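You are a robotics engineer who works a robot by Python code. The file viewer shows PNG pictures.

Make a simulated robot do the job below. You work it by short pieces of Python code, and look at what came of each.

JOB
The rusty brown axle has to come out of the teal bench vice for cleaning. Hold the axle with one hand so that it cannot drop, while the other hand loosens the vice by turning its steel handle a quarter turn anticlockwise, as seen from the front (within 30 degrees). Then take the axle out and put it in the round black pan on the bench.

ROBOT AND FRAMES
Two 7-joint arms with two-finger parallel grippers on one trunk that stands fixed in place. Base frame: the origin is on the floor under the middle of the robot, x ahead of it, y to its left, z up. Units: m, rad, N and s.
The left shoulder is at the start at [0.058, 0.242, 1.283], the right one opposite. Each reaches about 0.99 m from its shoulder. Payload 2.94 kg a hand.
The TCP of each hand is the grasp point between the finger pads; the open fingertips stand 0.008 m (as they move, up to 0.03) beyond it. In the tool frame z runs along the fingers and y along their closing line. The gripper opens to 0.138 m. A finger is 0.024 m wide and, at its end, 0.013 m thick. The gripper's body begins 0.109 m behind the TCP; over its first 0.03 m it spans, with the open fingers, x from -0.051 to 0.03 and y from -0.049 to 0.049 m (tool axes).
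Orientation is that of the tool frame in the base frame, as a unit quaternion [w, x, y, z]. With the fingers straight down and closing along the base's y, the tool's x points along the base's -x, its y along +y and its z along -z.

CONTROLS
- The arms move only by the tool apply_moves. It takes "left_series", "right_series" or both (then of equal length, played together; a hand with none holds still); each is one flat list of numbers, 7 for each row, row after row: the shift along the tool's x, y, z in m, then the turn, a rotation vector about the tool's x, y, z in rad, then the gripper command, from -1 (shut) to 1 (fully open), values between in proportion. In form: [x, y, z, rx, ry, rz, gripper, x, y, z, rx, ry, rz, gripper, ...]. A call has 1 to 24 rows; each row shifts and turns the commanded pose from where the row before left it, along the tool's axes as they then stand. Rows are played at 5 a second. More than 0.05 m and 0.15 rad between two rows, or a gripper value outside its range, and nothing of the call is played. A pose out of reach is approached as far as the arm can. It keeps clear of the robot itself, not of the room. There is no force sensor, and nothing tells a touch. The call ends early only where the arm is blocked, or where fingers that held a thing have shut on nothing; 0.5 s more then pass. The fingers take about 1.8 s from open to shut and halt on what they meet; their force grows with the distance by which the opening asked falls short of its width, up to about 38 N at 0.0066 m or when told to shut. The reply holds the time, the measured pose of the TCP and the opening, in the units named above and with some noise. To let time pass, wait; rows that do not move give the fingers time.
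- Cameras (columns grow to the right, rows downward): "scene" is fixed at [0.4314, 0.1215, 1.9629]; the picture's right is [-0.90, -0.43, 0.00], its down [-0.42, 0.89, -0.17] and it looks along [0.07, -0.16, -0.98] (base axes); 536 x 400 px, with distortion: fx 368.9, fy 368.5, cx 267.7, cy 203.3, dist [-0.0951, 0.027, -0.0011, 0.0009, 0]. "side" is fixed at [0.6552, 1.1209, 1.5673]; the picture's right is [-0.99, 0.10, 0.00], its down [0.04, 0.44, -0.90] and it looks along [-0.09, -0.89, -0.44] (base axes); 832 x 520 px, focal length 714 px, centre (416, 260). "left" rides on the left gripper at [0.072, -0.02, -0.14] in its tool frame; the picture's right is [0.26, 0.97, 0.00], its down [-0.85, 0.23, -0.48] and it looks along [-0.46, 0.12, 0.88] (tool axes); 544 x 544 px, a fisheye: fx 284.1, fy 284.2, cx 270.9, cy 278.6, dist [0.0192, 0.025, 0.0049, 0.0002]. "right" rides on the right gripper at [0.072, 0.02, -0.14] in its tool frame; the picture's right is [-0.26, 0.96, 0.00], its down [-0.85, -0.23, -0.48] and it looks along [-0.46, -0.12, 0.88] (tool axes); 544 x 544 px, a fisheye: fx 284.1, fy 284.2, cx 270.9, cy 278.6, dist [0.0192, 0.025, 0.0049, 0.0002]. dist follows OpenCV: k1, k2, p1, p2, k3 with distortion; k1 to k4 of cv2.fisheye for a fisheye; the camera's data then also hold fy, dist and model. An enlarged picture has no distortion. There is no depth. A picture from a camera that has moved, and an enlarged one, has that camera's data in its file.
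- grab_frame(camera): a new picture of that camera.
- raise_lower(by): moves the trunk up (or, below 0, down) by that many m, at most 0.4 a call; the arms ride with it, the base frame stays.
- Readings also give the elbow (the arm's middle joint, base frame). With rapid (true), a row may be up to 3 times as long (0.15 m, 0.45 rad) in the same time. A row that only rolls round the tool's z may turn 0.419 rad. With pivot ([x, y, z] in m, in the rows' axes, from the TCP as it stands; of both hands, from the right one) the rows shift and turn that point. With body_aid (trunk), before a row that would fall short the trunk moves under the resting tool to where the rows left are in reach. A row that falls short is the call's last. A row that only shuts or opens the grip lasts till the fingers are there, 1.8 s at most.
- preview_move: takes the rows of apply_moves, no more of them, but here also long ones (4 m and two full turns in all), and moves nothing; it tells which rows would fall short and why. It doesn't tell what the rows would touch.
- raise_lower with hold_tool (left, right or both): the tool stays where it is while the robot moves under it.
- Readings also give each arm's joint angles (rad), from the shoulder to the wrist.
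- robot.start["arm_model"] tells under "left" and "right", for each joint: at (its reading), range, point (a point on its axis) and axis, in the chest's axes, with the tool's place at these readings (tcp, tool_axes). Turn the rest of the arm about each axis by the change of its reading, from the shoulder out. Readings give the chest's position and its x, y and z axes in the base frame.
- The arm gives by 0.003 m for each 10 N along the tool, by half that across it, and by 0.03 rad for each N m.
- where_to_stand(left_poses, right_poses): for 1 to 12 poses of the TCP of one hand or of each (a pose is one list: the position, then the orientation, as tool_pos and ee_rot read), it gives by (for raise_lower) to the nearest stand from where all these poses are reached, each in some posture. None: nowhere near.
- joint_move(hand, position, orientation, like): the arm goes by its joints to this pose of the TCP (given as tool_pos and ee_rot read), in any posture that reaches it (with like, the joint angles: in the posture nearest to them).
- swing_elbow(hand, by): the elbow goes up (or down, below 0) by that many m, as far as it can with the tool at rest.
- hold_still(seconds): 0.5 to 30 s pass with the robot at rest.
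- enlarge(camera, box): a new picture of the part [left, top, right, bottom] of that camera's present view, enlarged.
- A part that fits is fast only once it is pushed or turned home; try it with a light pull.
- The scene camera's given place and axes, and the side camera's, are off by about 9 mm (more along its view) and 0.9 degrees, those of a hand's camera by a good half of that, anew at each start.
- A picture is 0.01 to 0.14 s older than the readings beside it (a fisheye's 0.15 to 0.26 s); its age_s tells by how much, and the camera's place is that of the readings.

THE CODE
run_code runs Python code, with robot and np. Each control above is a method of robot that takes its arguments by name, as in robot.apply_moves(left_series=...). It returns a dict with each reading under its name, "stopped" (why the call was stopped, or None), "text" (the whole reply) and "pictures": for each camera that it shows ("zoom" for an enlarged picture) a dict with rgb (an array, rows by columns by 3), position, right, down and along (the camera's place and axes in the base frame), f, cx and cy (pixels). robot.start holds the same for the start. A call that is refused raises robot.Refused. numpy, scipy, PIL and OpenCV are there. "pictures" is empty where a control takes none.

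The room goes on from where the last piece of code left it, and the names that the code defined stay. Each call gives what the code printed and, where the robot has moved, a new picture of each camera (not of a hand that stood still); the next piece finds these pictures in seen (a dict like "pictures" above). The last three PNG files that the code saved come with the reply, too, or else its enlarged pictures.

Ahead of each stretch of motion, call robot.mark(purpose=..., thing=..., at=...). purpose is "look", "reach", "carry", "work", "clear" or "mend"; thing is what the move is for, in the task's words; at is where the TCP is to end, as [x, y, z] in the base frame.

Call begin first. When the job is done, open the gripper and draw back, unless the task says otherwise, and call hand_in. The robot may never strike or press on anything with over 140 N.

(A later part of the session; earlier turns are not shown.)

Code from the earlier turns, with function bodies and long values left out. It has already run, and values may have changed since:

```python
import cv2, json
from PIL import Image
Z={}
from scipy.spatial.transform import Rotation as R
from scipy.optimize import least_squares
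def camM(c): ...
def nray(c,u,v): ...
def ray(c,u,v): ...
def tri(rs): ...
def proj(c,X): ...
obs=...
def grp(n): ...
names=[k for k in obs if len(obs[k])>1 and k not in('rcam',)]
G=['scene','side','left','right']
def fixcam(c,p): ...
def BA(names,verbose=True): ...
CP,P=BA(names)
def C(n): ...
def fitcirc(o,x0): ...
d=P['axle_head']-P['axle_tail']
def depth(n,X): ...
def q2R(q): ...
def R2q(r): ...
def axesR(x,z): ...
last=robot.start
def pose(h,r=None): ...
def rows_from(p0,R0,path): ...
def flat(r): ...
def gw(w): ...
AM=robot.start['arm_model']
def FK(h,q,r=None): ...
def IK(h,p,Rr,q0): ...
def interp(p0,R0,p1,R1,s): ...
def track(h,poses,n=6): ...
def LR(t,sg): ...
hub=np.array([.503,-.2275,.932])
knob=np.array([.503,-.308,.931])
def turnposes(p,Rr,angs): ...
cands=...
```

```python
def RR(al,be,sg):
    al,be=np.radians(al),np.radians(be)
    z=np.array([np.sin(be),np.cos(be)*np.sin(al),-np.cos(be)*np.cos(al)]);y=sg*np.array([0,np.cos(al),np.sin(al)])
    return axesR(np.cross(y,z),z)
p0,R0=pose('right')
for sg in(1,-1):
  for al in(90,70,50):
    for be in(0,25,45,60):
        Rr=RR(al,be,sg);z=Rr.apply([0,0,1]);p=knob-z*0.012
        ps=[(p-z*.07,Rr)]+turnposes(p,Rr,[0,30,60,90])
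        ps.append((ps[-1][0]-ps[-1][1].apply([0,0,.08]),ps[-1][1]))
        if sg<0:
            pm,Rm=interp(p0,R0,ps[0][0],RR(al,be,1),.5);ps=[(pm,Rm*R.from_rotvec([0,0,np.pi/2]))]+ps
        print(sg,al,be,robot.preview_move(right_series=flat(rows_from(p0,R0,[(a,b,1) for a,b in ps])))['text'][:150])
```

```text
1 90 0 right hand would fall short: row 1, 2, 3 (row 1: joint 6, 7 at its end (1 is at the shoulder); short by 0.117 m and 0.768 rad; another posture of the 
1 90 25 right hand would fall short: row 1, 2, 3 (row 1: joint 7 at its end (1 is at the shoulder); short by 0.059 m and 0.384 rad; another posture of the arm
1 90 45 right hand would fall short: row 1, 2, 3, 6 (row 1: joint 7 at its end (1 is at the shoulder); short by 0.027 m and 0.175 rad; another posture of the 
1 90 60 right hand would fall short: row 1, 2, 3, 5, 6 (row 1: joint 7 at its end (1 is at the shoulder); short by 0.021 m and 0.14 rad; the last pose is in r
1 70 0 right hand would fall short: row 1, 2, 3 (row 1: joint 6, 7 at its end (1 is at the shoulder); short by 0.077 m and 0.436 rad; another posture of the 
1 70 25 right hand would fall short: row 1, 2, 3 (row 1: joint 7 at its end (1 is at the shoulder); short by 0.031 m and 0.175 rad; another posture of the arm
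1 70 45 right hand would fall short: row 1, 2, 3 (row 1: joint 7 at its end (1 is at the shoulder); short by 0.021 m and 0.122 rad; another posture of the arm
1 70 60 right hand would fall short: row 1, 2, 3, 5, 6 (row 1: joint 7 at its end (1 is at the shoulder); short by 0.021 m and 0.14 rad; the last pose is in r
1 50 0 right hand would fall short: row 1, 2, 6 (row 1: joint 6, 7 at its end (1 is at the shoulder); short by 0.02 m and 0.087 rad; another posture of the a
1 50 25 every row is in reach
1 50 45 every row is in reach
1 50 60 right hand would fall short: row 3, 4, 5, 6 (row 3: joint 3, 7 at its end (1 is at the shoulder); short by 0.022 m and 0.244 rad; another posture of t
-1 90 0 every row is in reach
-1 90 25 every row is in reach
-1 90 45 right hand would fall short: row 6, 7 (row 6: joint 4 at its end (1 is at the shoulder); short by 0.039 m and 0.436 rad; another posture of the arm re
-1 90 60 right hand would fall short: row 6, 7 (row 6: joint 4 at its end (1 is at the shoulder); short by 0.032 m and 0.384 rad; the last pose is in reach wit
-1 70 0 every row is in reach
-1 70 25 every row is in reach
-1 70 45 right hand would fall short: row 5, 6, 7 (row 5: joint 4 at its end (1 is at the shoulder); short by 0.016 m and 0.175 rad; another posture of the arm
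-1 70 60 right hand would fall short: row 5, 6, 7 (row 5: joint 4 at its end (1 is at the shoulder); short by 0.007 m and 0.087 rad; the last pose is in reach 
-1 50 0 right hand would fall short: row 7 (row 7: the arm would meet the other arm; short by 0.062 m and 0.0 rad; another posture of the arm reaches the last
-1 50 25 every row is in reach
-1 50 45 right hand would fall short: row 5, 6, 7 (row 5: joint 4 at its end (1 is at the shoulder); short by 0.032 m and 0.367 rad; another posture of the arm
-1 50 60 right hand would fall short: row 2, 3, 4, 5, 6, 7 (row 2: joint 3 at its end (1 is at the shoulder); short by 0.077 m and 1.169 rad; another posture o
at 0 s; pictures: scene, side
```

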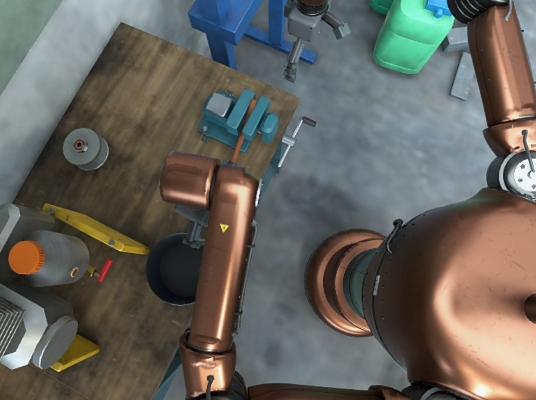

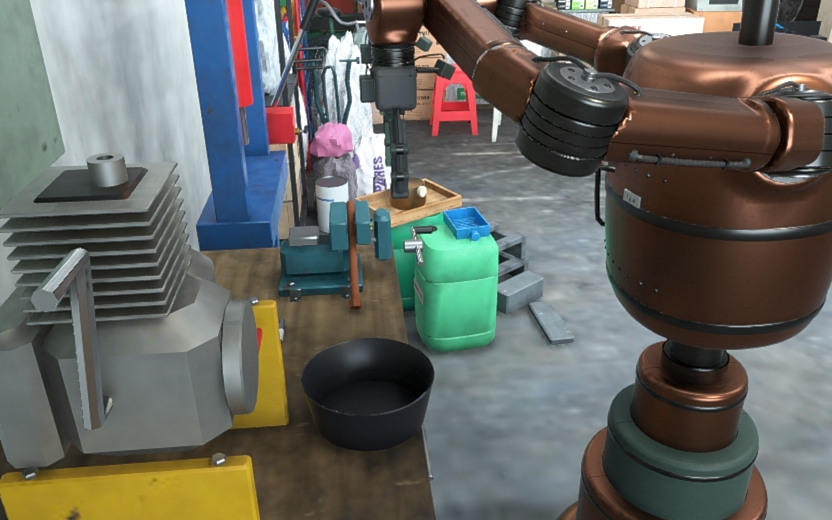

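```python
CMD={h:[*pose(h),1.0] for h in('left','right')}
def ease(n,a=0.25):
    t=(np.arange(n)+.5)/n;v=np.minimum(1,np.minimum(t,1-t)/a+0.1);s=np.cumsum(v);return s/s[-1]
def line(h,p1,R1,g1,n,frm=None,gfrac=1.0):
    p0,R0,g0=frm or CMD[h]
    return [(*interp(p0,R0,np.array(p1,float),R1,s),g0+(g1-g0)*min(1,s/gfrac)) for s in ease(n)]
def play(h,path,preview=False):
    global last
    rows=rows_from(CMD[h][0],CMD[h][1],path)
    if preview:
        print('max step',np.linalg.norm(rows[:,:3],axis=1).max().round(4),np.linalg.norm(rows[:,3:6],axis=1).max().round(3))
        t=robot.preview_move(**{h+'_series':flat(rows)})['text'];print(t);return t
    r=robot.apply_moves(**{h+'_series':flat(rows)});last=r
    CMD[h]=list(path[-1]);p,Rr=pose(h)
    print('t',r['time'],'stopped',r['stopped'],'pos',p,'err',p-CMD[h][0],'rot err',(Rr*CMD[h][1].inv()).as_rotvec(),'w',r[h+'_gripper_width'],'q',r[h+'_joint angles'])
    return r
ax_d=(P['axle_head']-P['axle_tail']);ax_d/=np.linalg.norm(ax_d)
ga=P['axle_head']+ax_d*((-0.141-P['axle_head'][1])/ax_d[1])
RL=LR(30,1);zL=RL.apply([0,0,1]);gL=ga-zL*0.010;preL=gL-zL*0.065
print(ga,gL,preL)
path=line('left',preL,RL,gw(0.06),16,gfrac=.8)
t=play('left',path,True)
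if t.startswith('every'):
    robot.mark(purpose='reach',thing='rusty brown axle',at=[float(x) for x in gL])
    r=play('left',path)
```

```text
[ 0.6621 -0.141   0.9286] [ 0.6621 -0.136   0.9373] [ 0.6621 -0.1035  0.9935]
max step 0.0206 0.128
every row is in reach
t 3.8 stopped None pos [ 0.6615 -0.1018  0.9937] err [-0.0006  0.0017  0.0002] rot err [0.0045 0.0045 0.0003] w 0.0608 q [1.332, 0.447, -1.047, 1.353, 1.559, -1.23, -0.496]
at 4 s; pictures: scene, left, side
```

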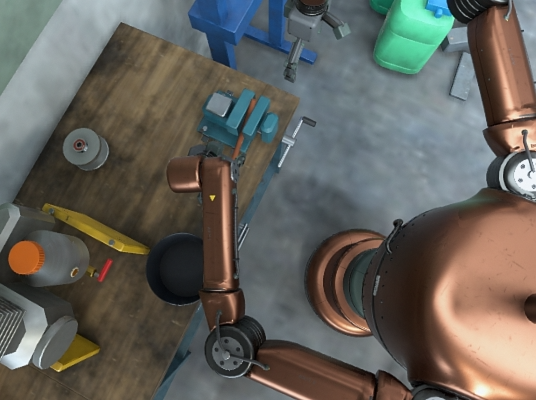

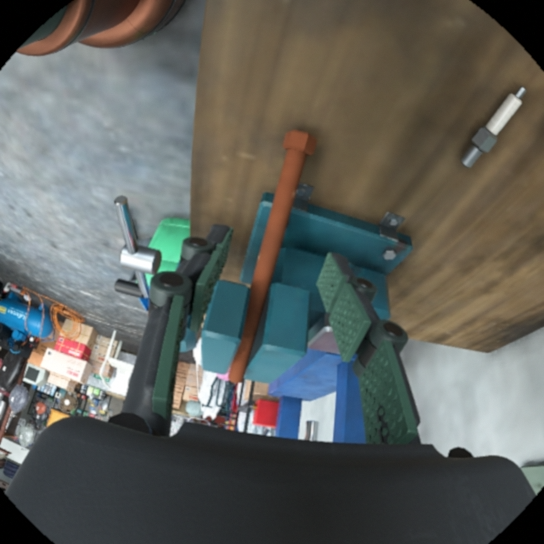

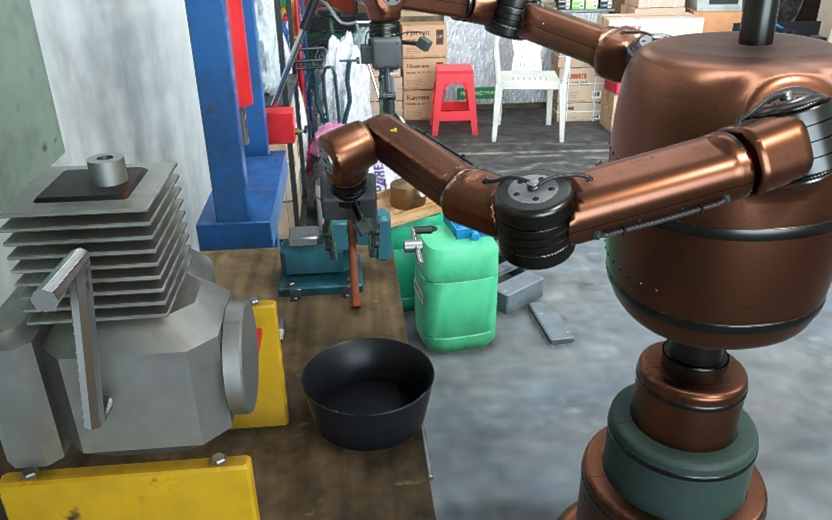

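```python
rr=robot.enlarge(camera='left',box=[190,110,420,400]);Z['leftB1']=rr['pictures']['zoom'];print(rr['text'])
Z['leftB0']=seen['left']
Z['leftB2']=robot.enlarge(camera='left',box=[85,180,215,310])['pictures']['zoom']
Z['leftB3']=robot.enlarge(camera='left',box=[360,70,540,280])['pictures']['zoom']
for n in('leftB1','leftB2','leftB3'):
    print(n,{k:proj(C(n),v)[0].round(0) for k,v in P.items() if (abs(proj(C(n),v)[0]-272)<272).all()})
poseB=pose('left')
```

```text
1.56 times; it has an f, cx and cy of its own
leftB1 {'hub_back': array([ 10., 299.]), 'axle_head': array([243.,  96.]), 'axle_tail': array([140., 485.]), 'bench_corner': array([ 72., 340.]), 'boltLR': array([391., 286.]), 'tabLR': array([401., 232.]), 'tabRR': array([290., 356.]), 'jawF_L': array([114., 419.]), 'jawF_R': array([102., 474.]), 'jawB_L': array([214., 442.]), 'jawB_R': array([174., 489.])}
leftB2 {'knob_tip': array([171., 427.]), 'knob_base': array([285., 452.]), 'hub_front': array([202., 324.]), 'hub_back': array([329., 354.]), 'bar_end': array([164., 127.]), 'bench_corner': array([459., 440.])}
leftB3 {'plug_tip': array([446., 102.]), 'boltLR': array([ 45., 498.]), 'tabLR': array([ 54., 447.])}
at 4 s; pictures: 057_zoom.png, 058_zoom.png, 059_zoom.png
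```

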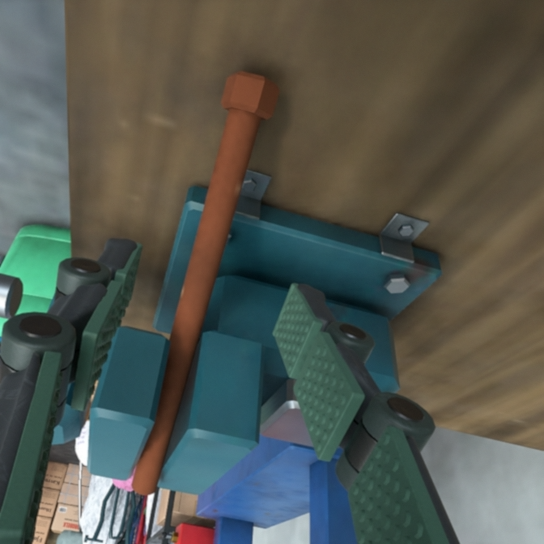

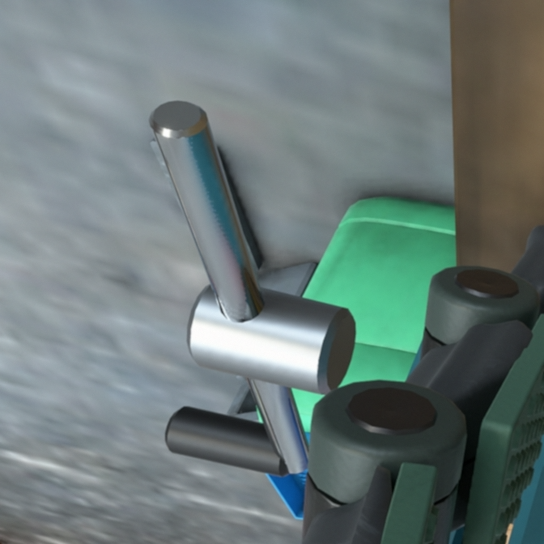

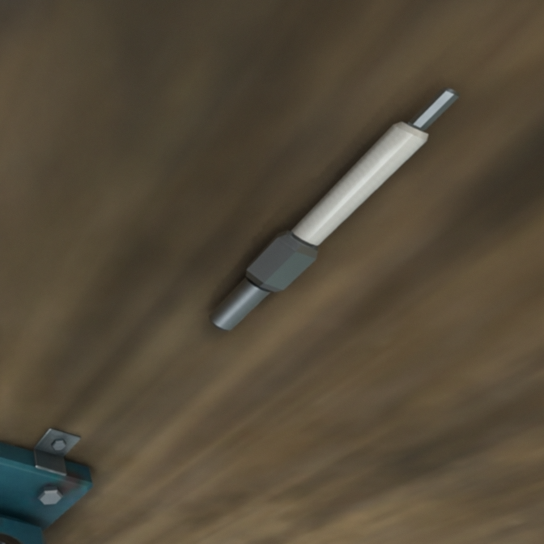

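```python
add={'axle_head':[('leftB1',251,94)],'axle_tail':[('leftB1',144,487)],'boltLR':[('leftB3',50,497)],'tabLR':[('leftB3',59,445)],'plug_tip':[('leftB3',453,94)],
'knob_tip':[('leftB2',176,429)],'hub_back':[('leftB2',341,352)],'hub_front':[('leftB2',203,323)],'bar_end':[('leftB2',178,115)],
'jawF_L':[('leftB1',120,418)],'jawB_L':[('leftB1',220,440)]}
for k,v in add.items(): obs[k]=obs[k]+v
CP,P=BA(names)
Z['leftB4']=robot.enlarge(camera='left',box=[200,200,360,360])['pictures']['zoom']
```

```text
[[-0.0019  0.0018  0.0018 -0.0045 -0.0057 -0.0019]
 [-0.0002  0.0009  0.0025 -0.0009 -0.0088  0.0108]
 [-0.0022  0.0057  0.0001  0.0083 -0.0015  0.0024]
 [ 0.0007 -0.0009  0.003   0.0001 -0.0017 -0.0072]]
knob_tip [ 0.4884 -0.3075  0.9325] [0.3095 0.8037 0.4812 0.2594 0.4932] [1.2701 1.695  3.1432]
knob_base [ 0.529  -0.3092  0.9314] [1.1065 0.5882 1.1285 0.5019] [1.2687 1.8004 3.3551]
hub_front [ 0.5186 -0.2275  0.9333] [0.1843 0.816  1.1523 0.7549 1.2606] [1.1628 1.4988 3.1176]
hub_back [ 0.5567 -0.2279  0.9325] [0.2262 0.6157 1.4461 0.4024 0.9214] [1.1158 1.4644 3.1205]
bar_end [ 0.5312 -0.1436  0.933 ] [1.309  0.3137 1.4378 0.6918 1.2274] [1.0764 1.4822 3.1728]
axle_head [ 0.6634 -0.0832  0.8837] [0.6487 0.1833 0.3832 0.3742 0.6489] [1.0644 1.2402 3.3664]
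axle_tail [ 0.6643 -0.2634  1.023 ] [0.6757 0.5868 0.6756 0.1042 0.5826] [1.1915 1.4982 3.0095]
bench_corner [ 0.5739 -0.3969  0.8652] [0.9856 0.7596 0.5741 0.5376] [1.4359 2.2951 4.1697]
bench_far [ 1.2454 -0.3974  0.8669] [0.1472 0.1472] [5.1523 3.4808 5.8776]
plug_tip [0.8021 0.0286 0.8778] [0.4227 0.2073 0.5867] [2.0614 1.5046 4.2823]
spool [1.0889 0.0498 0.9538] [0.152 0.152] [4.2056 2.2416 4.9574]
ybolt [0.8007 0.2395 1.0844] [0.2083 0.2086 0.0961] [1.6212 1.9182 3.1752]
boltLR [ 0.7922 -0.1691  0.8924] [0.5055 0.6194 0.1395] [1.3889 1.9315 3.5862]
tabLR [ 0.7823 -0.141   0.8739] [0.4148 0.4231 0.1529] [1.3388 1.8622 3.6375]
tabRR [ 0.7835 -0.3154  0.8723] [0.046 0.046] [2.0511 1.9804 4.5439]
red1 [0.7922 0.2811 1.0606] [0.3657 0.3657] [2.441  2.4048 4.2208]
red2 [0.7914 0.337  1.0612] [0.7301 0.7301] [2.5767 2.7303 4.2415]
jawF_L [ 0.6405 -0.17    1.0157] [1.2883 0.51   0.5734 0.4598 0.1574] [1.0715 1.3328 2.9986]
jawF_R [ 0.6395 -0.2859  1.0157] [0.1355 0.5622 0.7016 0.3251] [1.2364 1.6047 3.1132]
jawB_L [ 0.6883 -0.1716  1.0158] [0.308  1.1112 0.8866 0.2215] [1.1707 1.6049 3.1331]
jawB_R [ 0.6893 -0.2858  1.0161] [1.3711 0.137  1.1843 0.2576] [1.3287 1.6424 3.1508]
at 4 s; pictures: 060_zoom.png
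```

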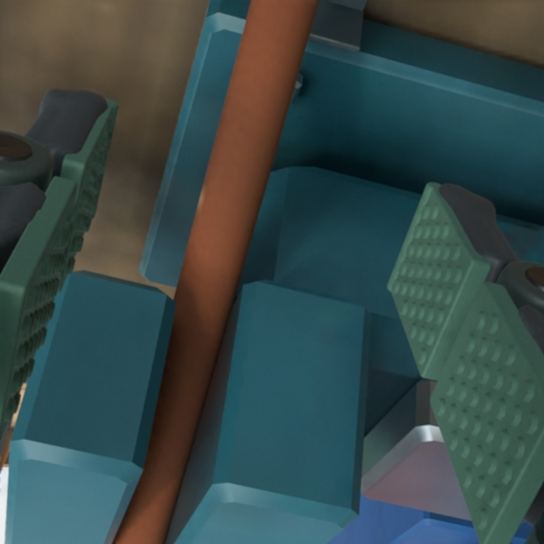

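```python
def toolray(n,u,v,ps):
    o,d=ray(C(n),u,v);return ps[1].inv().apply(o-ps[0]),ps[1].inv().apply(d)
for nm,(u,v) in {'Rtip+':(428,183),'Rtip-':(388,286),'Rbase+':(475,258),'Rbase-':(421,377)}.items():
    o,d=toolray('leftB4',u,v,poseB);print(nm,o+d*(0.0304-o[1])/d[1],o+d*((0.012 if '+' in nm else -.012)-o[0])/d[0])
for nm,(u,v) in {'Ltip+':(118,103),'Lbase+':(84,160)}.items():
    o,d=toolray('leftB4',u,v,poseB);print(nm,o+d*(0.012-o[0])/d[0])
```

```text
Rtip+ [0.0128 0.0304 0.0124] [0.012  0.0312 0.0147]
Rtip- [-0.0093  0.0304  0.0121] [-0.012   0.0322  0.0175]
Rbase+ [ 0.015   0.0304 -0.0215] [ 0.012   0.0334 -0.0144]
Rbase- [-0.0077  0.0304 -0.0208] [-0.012   0.0333 -0.0138]
Ltip+ [ 0.012  -0.0275  0.0154]
Lbase+ [ 0.012  -0.0293 -0.0136]
at 4 s; pictures: none, as the robot has not moved
```

```python
pose0={h:pose(h,robot.start) for h in('left','right')}
# (picture,u,v,pose,x,y,z-key)
pads=[('leftB4',428,183,poseB,.012,.0304,0),('leftB4',388,286,poseB,-.012,.0304,0),('leftB4',118,103,poseB,.012,-.0304,0),
('leftB4',475,258,poseB,.012,.0304,1),('leftB4',421,377,poseB,-.012,.0304,1),('leftB4',84,160,poseB,.012,-.0304,1),
('left2',273,237,pose0['left'],.012,-.069,2),('left2',265,370,pose0['left'],-.012,-.069,2),('left3',325,363,pose0['left'],.012,.069,2),('left3',274,458,pose0['left'],-.012,.069,2),
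('right',226,392,pose0['right'],.012,.069,2),('right',228,470,pose0['right'],-.012,.069,2),('right0',156,290,pose0['right'],.012,-.069,2),('right0',171,317,pose0['right'],-.012,-.069,2)]
def BA2(names,verbose=True):
    X0=np.array([tri([ray(Z[c],u,v) for c,u,v in obs[k]])[0] for k in names])
    pre=[(i,c,nray(Z[c],u,v)) for i,k in enumerate(names) for c,u,v in obs[k]]
    pp=[(c,nray(Z[c],u,v),ps,x,y,k) for c,u,v,ps,x,y,k in pads]
    used={c for _,c,_ in pre}|{a[0] for a in pp}
    def res(p):
        cp=p[:24].reshape(4,6);zs=p[24:28];X=p[28:].reshape(-1,3);r=[]
        cs={c:fixcam(Z[c],cp[G.index(grp(c))]) for c in used}
        for i,c,d in pre:
            cc=cs[c];r+=list(np.cross(X[i]-cc['position'],camM(cc)@d)/0.001)
        for c,d,ps,x,y,k in pp:
            cc=cs[c];r+=list(np.cross(ps[0]+ps[1].apply([x,y,zs[k]])-cc['position'],camM(cc)@d)/0.0007)
        r+=list((zs-np.array([.015,-.014,.008,.015]))/np.array([.02,.02,.01,.02]))
        for j,g in enumerate(G):
            s=1 if j<2 else 0.55
            r+=list(cp[j,:3]/(s*np.array([.005,.005,.008])))+list(cp[j,3:]/(s*0.009))
        return np.array(r)
    sol=least_squares(res,np.r_[np.zeros(24),.015,-.014,.008,.015,X0.ravel()],loss='soft_l1')
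    cp=sol.x[:24].reshape(4,6);X=sol.x[28:].reshape(-1,3)
    CP={g:cp[j] for j,g in enumerate(G)}
    cov=np.linalg.inv(sol.jac.T@sol.jac);sd=np.sqrt(np.diag(cov))[28:].reshape(-1,3)
    if verbose:
        print(cp,sol.x[24:28])
        for i,k in enumerate(names):
            x,e=tri([ray(fixcam(Z[c],CP[grp(c)]),u,v) for c,u,v in obs[k]]);print(k,X[i],(np.array(e)*1000).round(1),(sd[i]*1000).round(1))
    return CP,dict(zip(names,X))
CP,P=BA2(names)
```

```text
[[-0.0008  0.0014  0.0075 -0.0052 -0.0045 -0.0005]
 [ 0.0009  0.0019  0.0048 -0.0032 -0.008   0.0105]
 [-0.005   0.0017  0.004   0.01    0.0011  0.0045]
 [-0.0014 -0.0047  0.0064  0.0002 -0.0026 -0.0087]] [ 0.0252 -0.007   0.0051  0.015 ]
knob_tip [ 0.486  -0.3094  0.9262] [0.2 0.8 0.6 0.1 0.3] [0.7 1.  1.7]
knob_base [ 0.5267 -0.3111  0.9252] [1.1 0.7 1.1 0.6] [0.8 1.2 2. ]
hub_front [ 0.5163 -0.2293  0.9272] [0.2 0.8 1.3 0.9 1.4] [0.7 1.  1.8]
hub_back [ 0.5544 -0.2296  0.9265] [0.3 0.6 1.3 0.6 0.7] [0.7 1.  1.8]
bar_end [ 0.5289 -0.1452  0.9273] [1.3 0.3 1.4 1.  1.3] [0.6 1.3 2. ]
axle_head [ 0.6611 -0.085   0.8778] [0.8 0.3 0.3 0.5 0.5] [0.7 1.  2. ]
axle_tail [ 0.662  -0.2651  1.0174] [0.5 0.7 0.6 0.1 0.5] [0.7 0.9 1.9]
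bench_corner [ 0.5717 -0.3994  0.8578] [1.  0.7 0.5 0.3] [1.  1.5 2.6]
bench_far [ 1.2409 -0.3988  0.863 ] [0.1 0.1] [4.4 2.8 4.5]
plug_tip [0.7998 0.027  0.8721] [0.1 0.5 0.5] [2.  1.3 3.1]
spool [1.0878 0.0473 0.9465] [0.2 0.2] [4.1 1.5 4.1]
ybolt [0.7991 0.2371 1.0791] [0.5 0.4 0.2] [1.5 1.5 2.3]
boltLR [ 0.7902 -0.1711  0.8864] [0.4 0.6 0.3] [1.2 1.5 2.3]
tabLR [ 0.7804 -0.143   0.8678] [0.3 0.4 0.3] [1.2 1.5 2.3]
tabRR [ 0.781  -0.3173  0.867 ] [0.1 0.1] [1.8 1.4 3.4]
red1 [0.7909 0.2789 1.0549] [0.5 0.5] [2.3 2.1 3.3]
red2 [0.7902 0.3348 1.0557] [0.6 0.6] [2.3 2.4 3.3]
jawF_L [ 0.6382 -0.1717  1.0102] [1.1 0.6 0.6 0.4 0.4] [0.7 1.  1.8]
jawF_R [ 0.6374 -0.2877  1.0098] [0.2 0.5 0.7 0.5] [0.8 1.  1.9]
jawB_L [ 0.686  -0.1734  1.0103] [0.2 1.2 0.9 0.6] [0.9 1.3 1.9]
jawB_R [ 0.6872 -0.2875  1.0102] [1.3 0.1 1.3 0.2] [1.  1.  1.9]
at 4 s; pictures: none, as the robot has not moved
```

```python
gL=np.array([0.6616,-0.138,0.931])
robot.mark(purpose='reach',thing='rusty brown axle',at=[float(x) for x in gL])
r=play('left',line('left',gL,RL,gw(0.04),6))
Z['leftC1']=robot.enlarge(camera='left',box=[190,150,370,380])['pictures']['zoom'];poseC=pose('left')
im=Z['leftC1']['rgb'].copy()
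for s in np.linspace(0,1,25):
    u,v=proj(C('leftC1'),P['axle_head']*s+P['axle_tail']*(1-s))[0];cv2.circle(im,(int(u),int(v)),2,(255,255,0),-1)
u,v=proj(C('leftC1'),poseC[0]+poseC[1].apply([0,0,.011]))[0];cv2.circle(im,(int(u),int(v)),3,(0,255,255),-1)
Image.fromarray(im).save('c1.png')
```

```text
t 5.6 stopped None pos [ 0.6599 -0.1367  0.9313] err [-0.0017  0.0013  0.0003] rot err [ 0.0031 -0.0031 -0.0006] w 0.0414 q [1.295, 0.335, -1.112, 1.234, 1.504, -1.138, -0.534]
at 6 s; pictures: scene, left, side, c1.png
```

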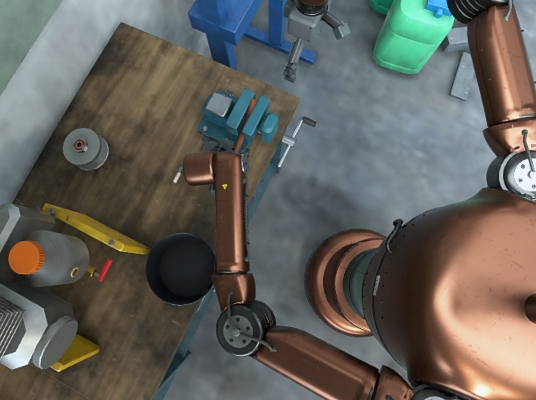

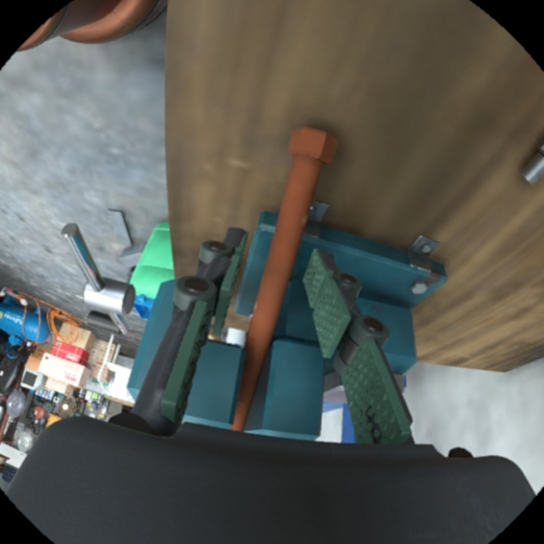

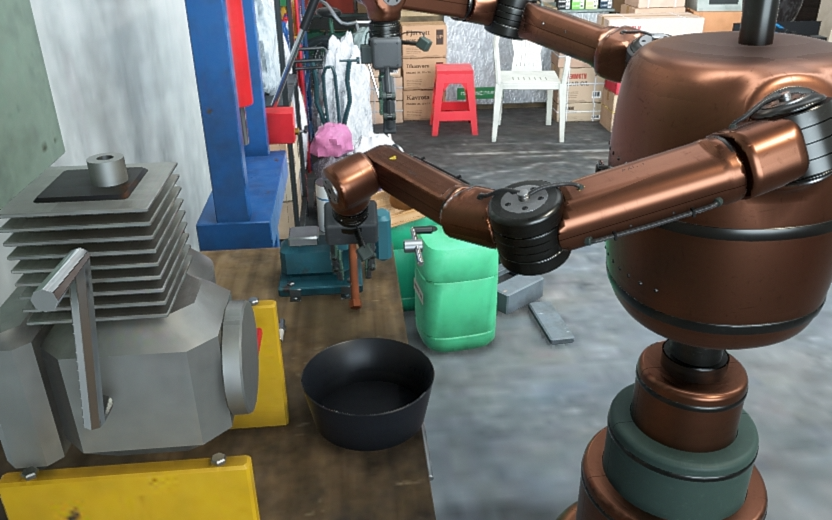

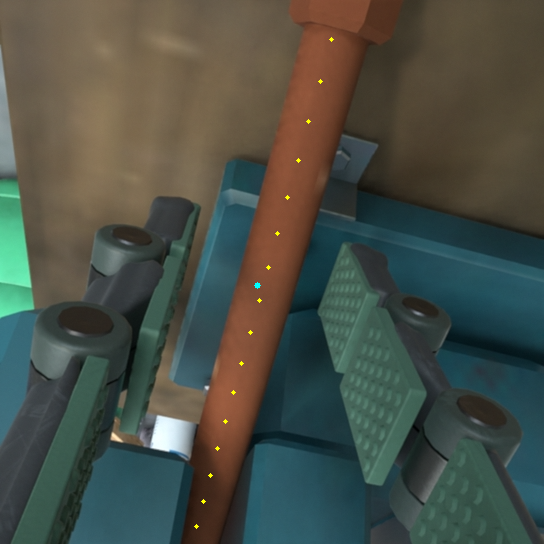

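```python
gL=np.array([0.6636,-0.138,0.931])
robot.mark(purpose='reach',thing='rusty brown axle',at=[float(x) for x in gL])
r=play('left',[(gL,RL,gw(0.028)),(gL,RL,-1.0),(gL,RL,-1.0)])
Z['leftD1']=robot.enlarge(camera='left',box=[150,110,420,440])['pictures']['zoom'];poseD=pose('left')
hub=np.array([.503,-.2295,.927]);knob=np.array([.503,-.310,.926])
p0,R0=pose('right');print(p0,CMD['right'][0])
for sg,al,be in [(1,50,30),(1,50,38),(1,55,35),(-1,90,10),(-1,90,20),(-1,80,15)]:
        Rr=RR(al,be,sg);z=Rr.apply([0,0,1]);p=knob-z*0.012
        ps=[(p-z*.07,Rr)]+turnposes(p,Rr,[0,30,60,90])
        ps.append((ps[-1][0]-ps[-1][1].apply([0,0,.08]),ps[-1][1]))
        if sg<0:
            pm,Rm=interp(p0,R0,ps[0][0],RR(al,be,1),.5);ps=[(pm,Rm*R.from_rotvec([0,0,np.pi/2]))]+ps
        print(sg,al,be,robot.preview_move(right_series=flat(rows_from(p0,R0,[(a,b,1) for a,b in ps])))['text'][:150])
        track('right',ps,3)
```

```text
t 6.9 stopped None pos [ 0.6625 -0.1364  0.9309] err [-0.0011  0.0016 -0.0001] rot err [ 0.0045  0.0003 -0.0045] w 0.0152 q [1.299, 0.328, -1.11, 1.218, 1.51, -1.141, -0.545]
[ 0.5739 -0.3683  1.1601] [ 0.5738 -0.3686  1.1598]
1 50 30 every row is in reach
    [-0.13  0.76  0.36  1.82 -1.5   1.31 -3.  ] 0.086 elbow [ 0.01 -0.52  1.  ]
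    [-0.04  0.66  0.26  1.78 -1.63  1.27 -3.  ] 0.018 elbow [ 0.04 -0.49  0.97]
    [ 0.14  0.88  0.13  2.1  -2.04  1.46 -2.62] 0.001 elbow [ 0.1  -0.54  1.03]
    [ 0.56  0.88 -0.26  2.27 -2.43  1.95 -2.42] 0.002 elbow [ 0.23 -0.51  1.07]
    [ 1.47  0.85 -1.44  2.12 -2.22  2.01 -1.85] 0.007 elbow [ 0.39 -0.41  1.29]
    [ 1.72  0.75 -1.53  2.15 -1.95  2.01 -1.65] 0.001 elbow [ 0.41 -0.35  1.36]
1 50 38 every row is in reach
    [-0.25  0.73  0.37  1.93 -1.52  1.12 -3.  ] 0.148 elbow [-0.04 -0.51  1.  ]
    [-0.13  0.66  0.24  1.86 -1.65  1.07 -2.99] 0.034 elbow [ 0.   -0.48  0.97]
    [ 0.03  0.86  0.15  2.18 -2.14  1.31 -2.6 ] 0.002 elbow [ 0.07 -0.54  1.02]
    [ 0.45  0.87 -0.22  2.37 -2.56  1.86 -2.45] 0.002 elbow [ 0.2  -0.52  1.05]
    [ 1.47  0.87 -1.48  2.23 -2.36  2.01 -1.81] 0.012 elbow [ 0.39 -0.42  1.29]
    [ 1.75  0.73 -1.6   2.28 -2.05  2.01 -1.54] 0.002 elbow [ 0.41 -0.35  1.37]
1 55 35 right hand would fall short: row 1, 2 (row 1: joint 7 at its end (1 is at the shoulder); short by 0.008 m and 0.035 rad; another posture of the arm re
    [-0.14  0.59  0.47  1.85 -1.56  1.35 -3.  ] 0.509 elbow [-0.01 -0.47  0.96]
    [-0.1   0.65  0.24  1.8  -1.57  1.14 -3.  ] 0.483 elbow [ 0.01 -0.48  0.97]
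    [ 0.04  0.87  0.17  2.11 -2.02  1.3  -2.63] 0.002 elbow [ 0.07 -0.54  1.02]
    [ 0.45  0.91 -0.18  2.32 -2.43  1.81 -2.41] 0.002 elbow [ 0.2  -0.53  1.06]
    [ 1.35  0.91 -1.3   2.23 -2.35  2.01 -1.89] 0.009 elbow [ 0.37 -0.45  1.26]
    [ 1.66  0.82 -1.46  2.28 -2.05  2.01 -1.62] 0.002 elbow [ 0.4  -0.38  1.35]
-1 90 10 every row is in reach
    [ 0.86  1.56 -1.11  1.46 -0.61  1.19 -1.72] 0.003 elbow [ 0.17 -0.6   1.29]
    [ 0.52  1.24 -1.31  1.11  0.18  1.52 -0.86] 0.002 elbow [ 0.17 -0.58  1.14]
    [ 0.53  1.23 -1.28  1.29  0.17  1.33 -0.86] 0.001 elbow [ 0.17 -0.58  1.14]
    [ 0.74  1.54 -1.33  1.68 -0.18  0.87 -0.57] 0.002 elbow [ 0.15 -0.61  1.26]
    [ 1.22  1.59 -1.48  1.87 -1.01  0.8   0.3 ] 0.004 elbow [ 0.18 -0.59  1.33]
    [ 1.59  1.29 -1.56  1.96 -1.57  1.22  1.  ] 0.003 elbow [ 0.29 -0.52  1.36]
    [ 1.7   1.36 -1.5   1.98 -1.44  1.35  0.97] 0.0 elbow [ 0.27 -0.53  1.39]
-1 90 20 every row is in reach
    [ 0.82  1.64 -1.13  1.58 -0.56  1.04 -1.71] 0.003 elbow [ 0.14 -0.61  1.3 ]
    [ 0.42  1.36 -1.3   1.38  0.35  1.3  -1.  ] 0.001 elbow [ 0.13 -0.6   1.17]
    [ 0.46  1.31 -1.28  1.5   0.35  1.13 -1.01] 0.0 elbow [ 0.15 -0.6   1.16]
    [ 0.65  1.63 -1.32  1.87  0.03  0.62 -0.79] 0.002 elbow [ 0.13 -0.61  1.28]
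    [ 1.26  1.67 -1.58  2.   -1.13  0.55  0.4 ] 0.008 elbow [ 0.16 -0.6   1.35]
    [ 1.61  1.33 -1.59  2.11 -1.77  1.14  1.18] 0.004 elbow [ 0.28 -0.53  1.37]
    [ 1.73  1.43 -1.52  2.18 -1.61  1.25  1.14] 0.0 elbow [ 0.25 -0.54  1.4 ]
-1 80 15 every row is in reach
    [ 0.9   1.62 -1.14  1.55 -0.68  1.11 -1.63] 0.003 elbow [ 0.16 -0.61  1.31]
    [ 0.5   1.43 -1.3   1.4   0.19  1.24 -0.91] 0.001 elbow [ 0.14 -0.61  1.2 ]
    [ 0.53  1.37 -1.29  1.51  0.18  1.06 -0.9 ] 0.0 elbow [ 0.15 -0.6   1.19]
    [ 0.83  1.63 -1.4   1.83 -0.32  0.64 -0.46] 0.003 elbow [ 0.14 -0.61  1.3 ]
    [ 1.36  1.58 -1.54  1.97 -1.33  0.8   0.62] 0.005 elbow [ 0.19 -0.59  1.35]
    [ 1.66  1.19 -1.61  2.02 -1.73  1.34  1.18] 0.002 elbow [ 0.32 -0.49  1.37]
    [ 1.78  1.23 -1.54  2.06 -1.59  1.45  1.17] 0.0 elbow [ 0.3  -0.49  1.41]
at 7 s; pictures: scene, left, side, 065_zoom.png
```

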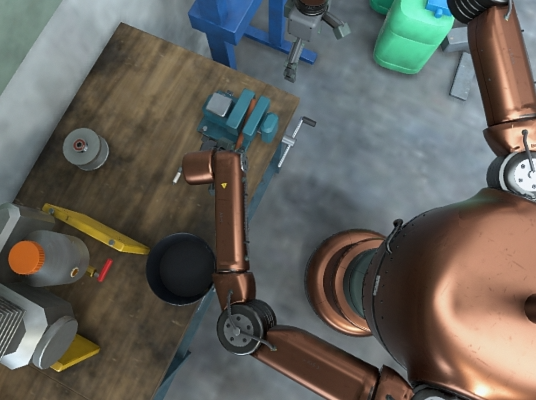

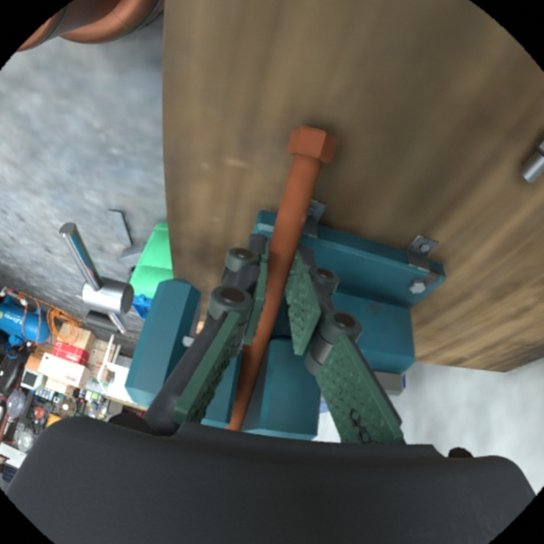

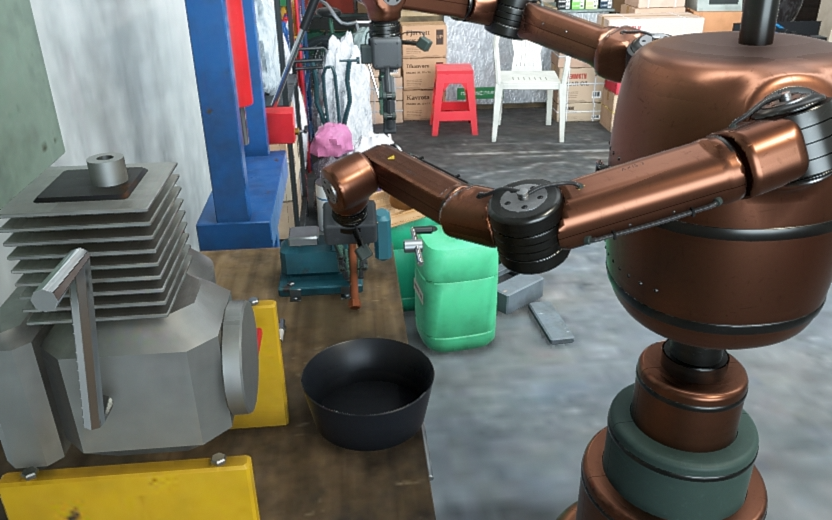

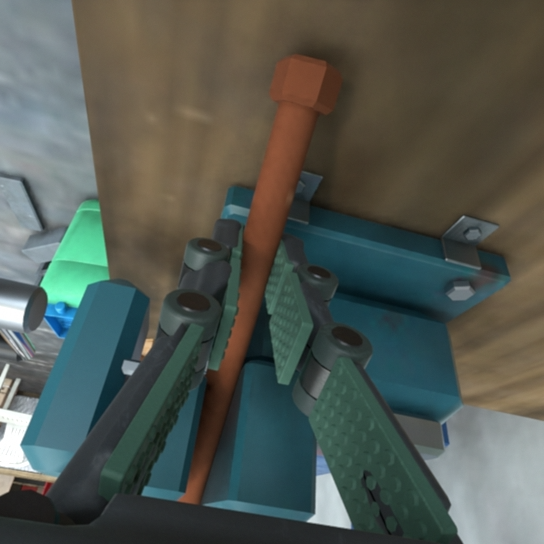

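```python
pc=tri([ray(C('right0'),243,357),ray(C('side0'),270,222),ray(C('scene0'),235,33)]);print('press corner',pc)
al,be=82,10
RRt=RR(al,be,-1);zR=RRt.apply([0,0,1]);gR=knob-zR*0.010;preR=gR-zR*0.06
p0,R0,g0=CMD['right']
z0=R0.apply([0,0,1]);ax=np.cross(z0,zR);ang=np.arctan2(np.linalg.norm(ax),z0@zR);ax/=np.linalg.norm(ax)
roll=((R.from_rotvec(ax*ang)*R0).inv()*RRt).as_rotvec()[2]%(2*np.pi);print(ang,roll)
v=np.ones(24);v[[0,-1]]=.65;ss=np.cumsum(v)/v.sum()
path=[(p0+(preR-p0)*e,R.from_rotvec(ax*ang*s)*R0*R.from_rotvec([0,0,roll*s]),g0+(gw(.06)-g0)*min(1,s/.6)) for s,e in zip(ss,ease(24))]
t=play('right',path,True)
if t.startswith('every') and pc[0][0]>0.72:
    robot.mark(purpose='reach',thing='steel handle of the vice',at=[float(x) for x in gR])
    r=play('right',path);print(pose('left')[0],r['left_gripper_width'])
```

```text
press corner (array([ 0.8597, -0.5066,  0.8846]), [0.00680355564784195, 0.003666287707736786, 0.004937742164824636])
1.4333047990775836 3.29540587601251
max step 0.0125 0.154
every row is in reach
Traceback (most recent call last):
  File "code18", line 13, in <module>
    r=play('right',path);print(pose('left')[0],r['left_gripper_width'])
  File "code11", line 14, in play
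    r=robot.apply_moves(**{h+'_series':flat(rows)});last=r
Refused: row 2 steps farther than a row can; nothing moved
at 7 s; pictures: scene, side
```

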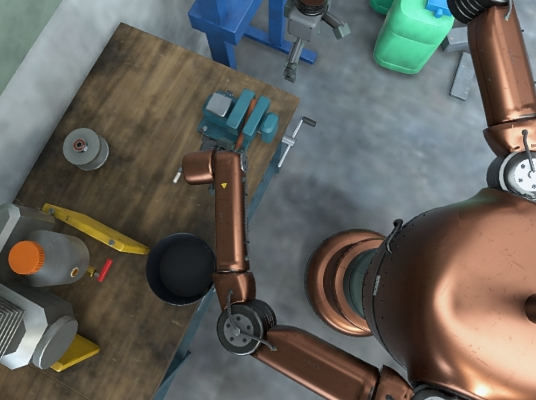

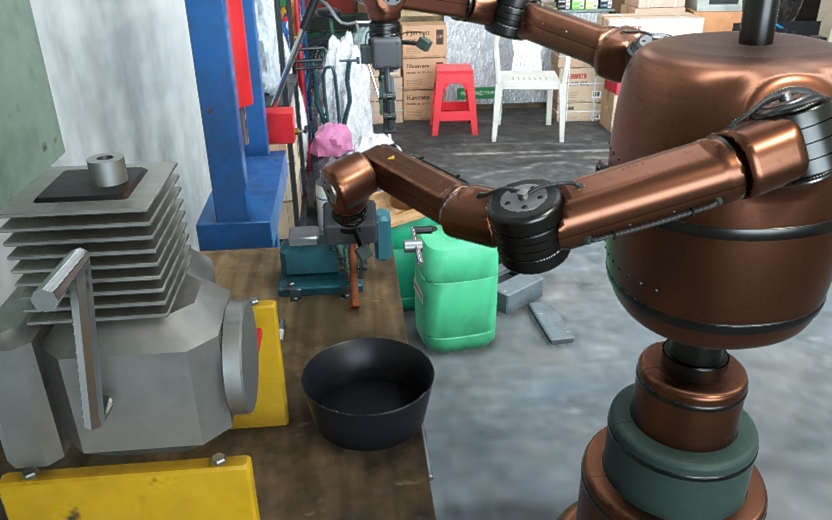

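```python
path=[(p0+(preR-p0)*e,R.from_rotvec(ax*ang*s)*R0*R.from_rotvec([0,0,roll*0.955*s]),g0+(gw(.06)-g0)*min(1,s/.6)) for s,e in zip(ss,ease(24))]
t=play('right',path,True)
if t.startswith('every'):
    robot.mark(purpose='reach',thing='steel handle of the vice',at=[float(x) for x in gR])
    r=play('right',path);print(pose('left')[0],r['left_gripper_width'])
    poseE=pose('right');wE=r['right_gripper_width']
    Z['rightE1']=robot.enlarge(camera='right',box=[160,130,380,350])['pictures']['zoom']
    n='rightE1';print(n,{k:proj(C(n),v)[0].round(0) for k,v in P.items() if (abs(proj(C(n),v)[0]-272)<272).all()})
```

```text
max step 0.0125 0.148
every row is in reach
t 12.2 stopped None pos [ 0.4914 -0.3782  0.9348] err [ 0.0006  0.0001 -0.0008] rot err [-0.0007  0.0005 -0.0068] w 0.0598 q [0.522, 1.339, -1.264, 1.274, 0.098, 1.342, -0.976]
[ 0.6625 -0.1364  0.9309] 0.0152
rightE1 {'knob_tip': array([283., 337.]), 'knob_base': array([273., 221.]), 'hub_front': array([252., 234.]), 'hub_back': array([244., 148.]), 'bar_end': array([238., 201.])}
at 12 s; pictures: scene, right, side, 078_zoom.png
```

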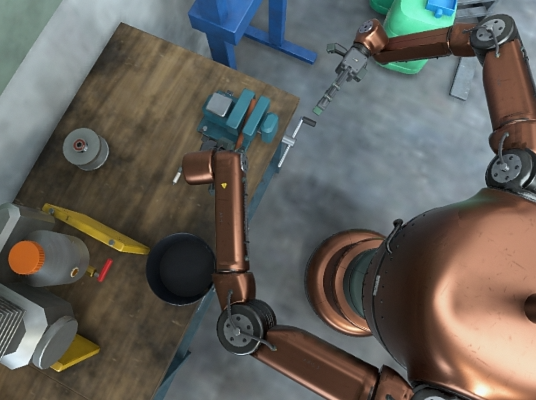

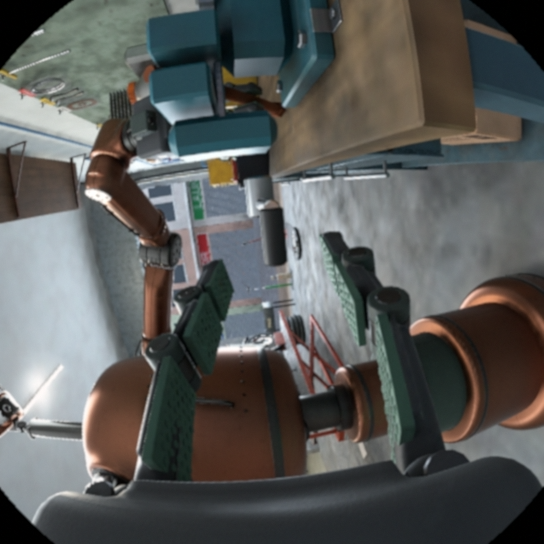

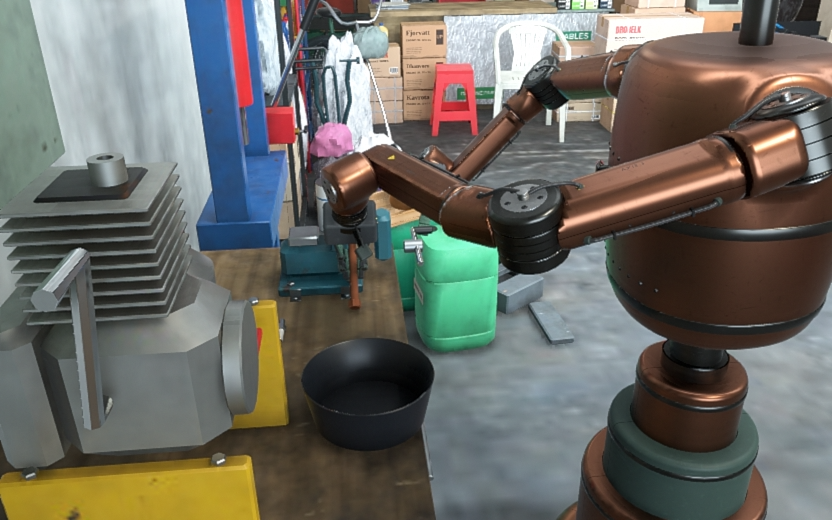

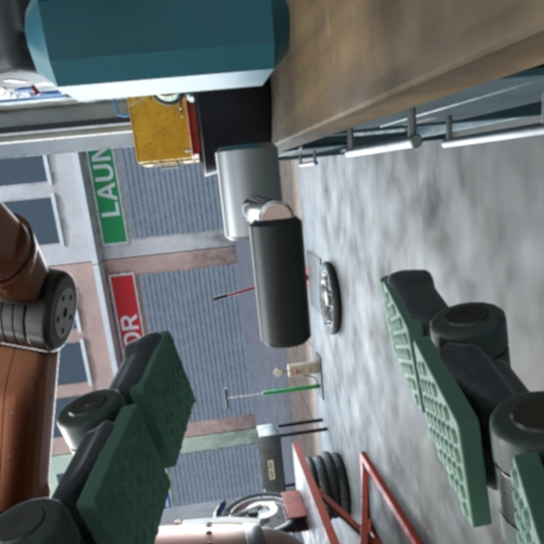

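```python
add={'knob_tip':[('rightE1',285,339)],'knob_base':[('rightE1',276,222)],'hub_back':[('rightE1',247,149)]}
for k,v in add.items(): obs[k]=obs[k]+v
pads+=[('rightE1',168,331,poseE,.012,-.030,0),('rightE1',195,398,poseE,-.012,-.030,0),('rightE1',380,279,poseE,.012,.030,0),('rightE1',391,350,poseE,-.012,.030,0)]
CP,P=BA2(names)
Z['sceneE']=robot.enlarge(camera='scene',box=[260,85,360,175])['pictures']['zoom']
```

```text
[[-0.0009  0.0015  0.0084 -0.005  -0.0042 -0.0006]
 [ 0.001   0.0026  0.0053 -0.0032 -0.008   0.0103]
 [-0.0049  0.0012  0.0048  0.0104  0.0004  0.0044]
 [-0.0014 -0.0051  0.0072  0.0004 -0.0034 -0.0089]] [ 0.0266 -0.0059  0.0061  0.015 ]
knob_tip [ 0.4858 -0.3097  0.9255] [0.3 0.8 0.6 0.1 0.2 0.3] [0.6 0.8 0.8]
knob_base [ 0.5265 -0.3113  0.9245] [1.1 0.6 1.1 0.5 0.1] [0.6 1.  0.9]
hub_front [ 0.5161 -0.2296  0.9264] [0.2 0.8 1.2 0.9 1.4] [0.6 0.9 1.1]
hub_back [ 0.5542 -0.23    0.9254] [0.3 0.7 1.3 0.6 0.7 0.3] [0.5 0.8 0.8]
bar_end [ 0.5287 -0.1455  0.9265] [1.3 0.3 1.4 0.9 1.3] [0.6 1.2 1.4]
axle_head [ 0.661  -0.0854  0.8769] [0.8 0.3 0.3 0.5 0.6] [0.7 0.8 1.3]
axle_tail [ 0.6619 -0.2653  1.0165] [0.5 0.6 0.6 0.1 0.5] [0.6 0.8 1.2]
bench_corner [ 0.5714 -0.3996  0.8572] [1.  0.7 0.5 0.3] [0.8 1.4 2.4]
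bench_far [ 1.2408 -0.3993  0.8617] [0.1 0.1] [4.4 2.6 4.1]
plug_tip [0.7997 0.0266 0.871 ] [0.  0.4 0.5] [2.  1.1 2.6]
spool [1.0876 0.047  0.9455] [0.2 0.2] [4.1 1.3 3.8]
ybolt [0.7989 0.2368 1.0781] [0.5 0.4 0.2] [1.5 1.4 1.8]
boltLR [ 0.79   -0.1715  0.8855] [0.3 0.6 0.3] [1.1 1.5 1.8]
tabLR [ 0.7802 -0.1433  0.8669] [0.3 0.4 0.2] [1.1 1.4 1.8]
tabRR [ 0.7808 -0.3176  0.8661] [0.1 0.1] [1.7 1.3 3.1]
red1 [0.7908 0.2786 1.0538] [0.5 0.5] [2.3 2.1 2.9]
red2 [0.7901 0.3345 1.0545] [0.7 0.7] [2.3 2.4 2.9]
jawF_L [ 0.638  -0.1719  1.0093] [1.1 0.6 0.7 0.4 0.3] [0.6 0.9 1.1]
jawF_R [ 0.6372 -0.2879  1.009 ] [0.2 0.5 0.7 0.5] [0.7 0.9 1.3]
jawB_L [ 0.6859 -0.1737  1.0094] [0.2 1.2 0.9 0.6] [0.8 1.2 1.4]
jawB_R [ 0.687  -0.2878  1.0094] [1.3 0.2 1.3 0.2] [0.9 0.9 1.3]
at 12 s; pictures: 080_zoom.png
```

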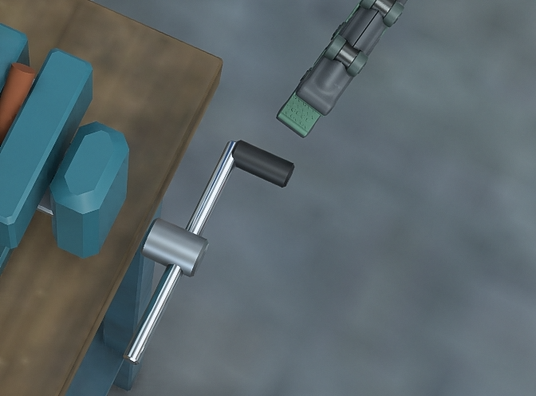

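```python
hub=np.array([.503,-.230,.9257]);knob=np.array([.503,-.3103,.9252])
gR=knob-zR*0.011
robot.mark(purpose='reach',thing='steel handle of the vice',at=[float(x) for x in gR])
r=play('right',line('right',gR,RRt,gw(.042),6)+[(gR,RRt,-1.0),(gR,RRt,-1.0)])
poseF=pose('right')
Z['rightF1']=robot.enlarge(camera='right',box=[180,160,380,380])['pictures']['zoom']
Z['sceneF']=robot.enlarge(camera='scene',box=[260,85,360,175])['pictures']['zoom']
```

```text
t 14.8 stopped None pos [ 0.5019 -0.3219  0.9255] err [ 0.0008 -0.0009 -0.0012] rot err [ 0.0048  0.0018 -0.0002] w 0.0172 q [0.546, 1.3, -1.272, 1.381, 0.094, 1.201, -0.829]
at 15 s; pictures: scene, right, side, 082_zoom.png, 083_zoom.png
```

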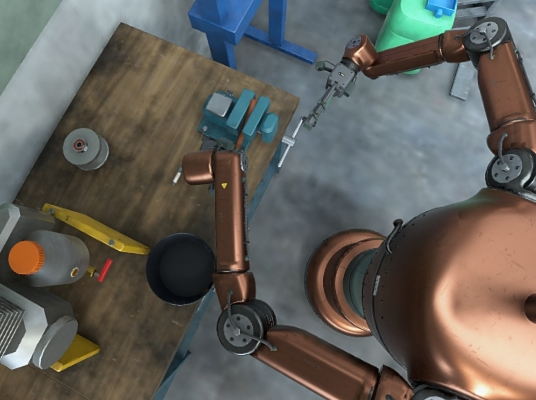

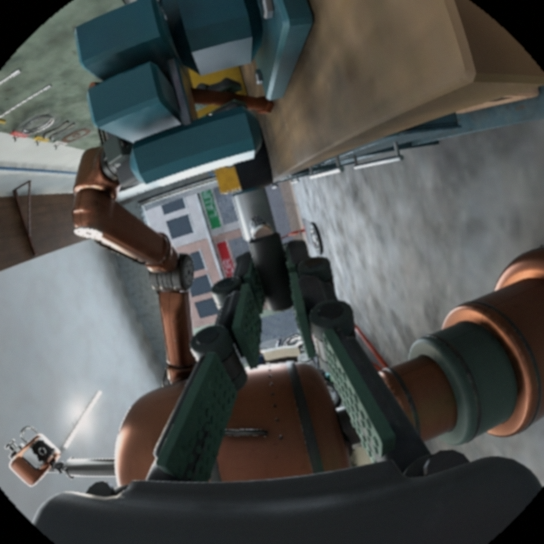

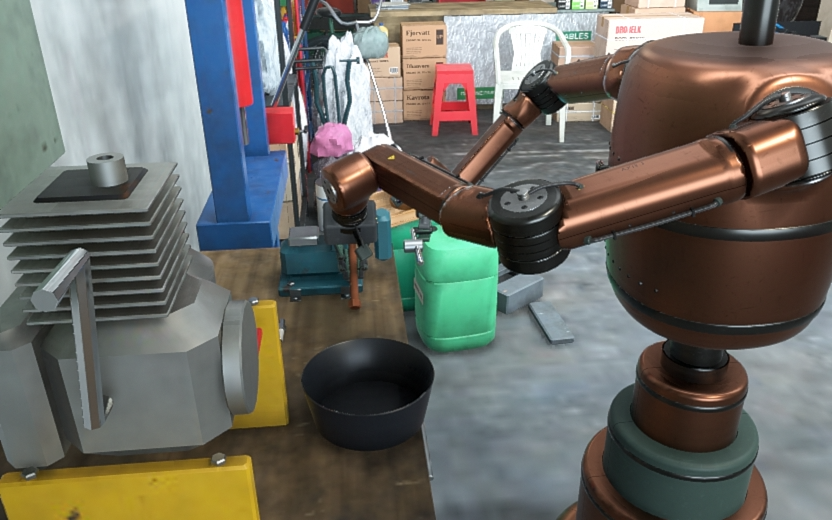

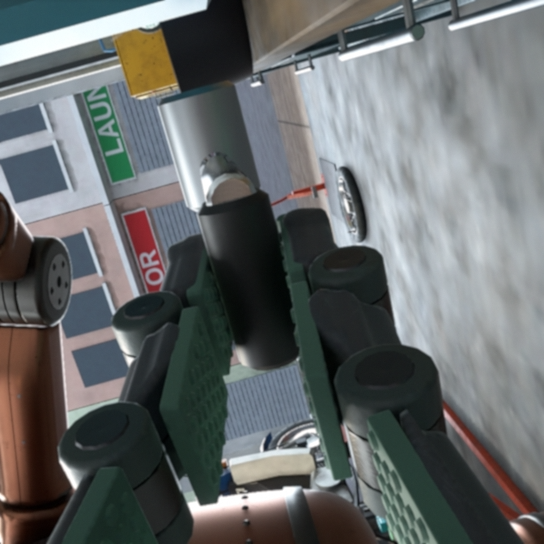

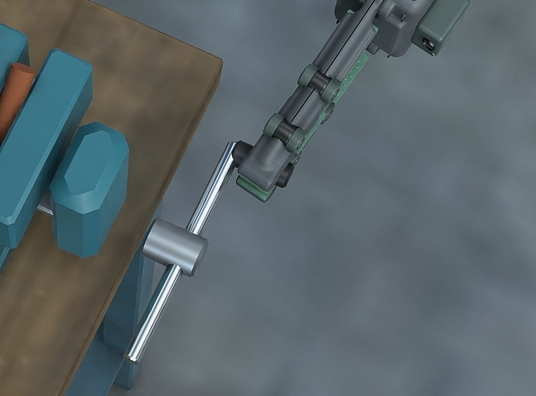

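```python
path=[(a,b,-1.0) for a,b in turnposes(gR,RRt,91*ease(22))]
t=play('right',path,True)
if t.startswith('every'):
    robot.mark(purpose='work',thing='steel handle of the vice',at=[float(x) for x in path[-1][0]])
    r=play('right',path);print(pose('left')[0],(pose('left')[1]*RL.inv()).as_rotvec(),r['left_gripper_width'])
    Z['sideG']=robot.enlarge(camera='side',box=[320,190,470,310])['pictures']['zoom']
    Z['sceneG']=robot.enlarge(camera='scene',box=[195,80,290,170])['pictures']['zoom']
    Z['leftG']=robot.enlarge(camera='left',box=[30,110,380,450])['pictures']['zoom']
```

```text
max step 0.0082 0.091
every row is in reach
t 19.6 stopped None pos [ 0.5023 -0.2295  1.0158] err [ 0.0012 -0.0021 -0.0009] rot err [-0.0174 -0.0008 -0.0052] w 0.0172 q [1.691, 1.168, -1.656, 1.946, -1.63, 1.34, 1.119]
[ 0.6627 -0.1364  0.9309] [ 0.0059 -0.0018 -0.0068] 0.0152
at 20 s; pictures: scene, right, side, 087_zoom.png, 088_zoom.png, 089_zoom.png
```

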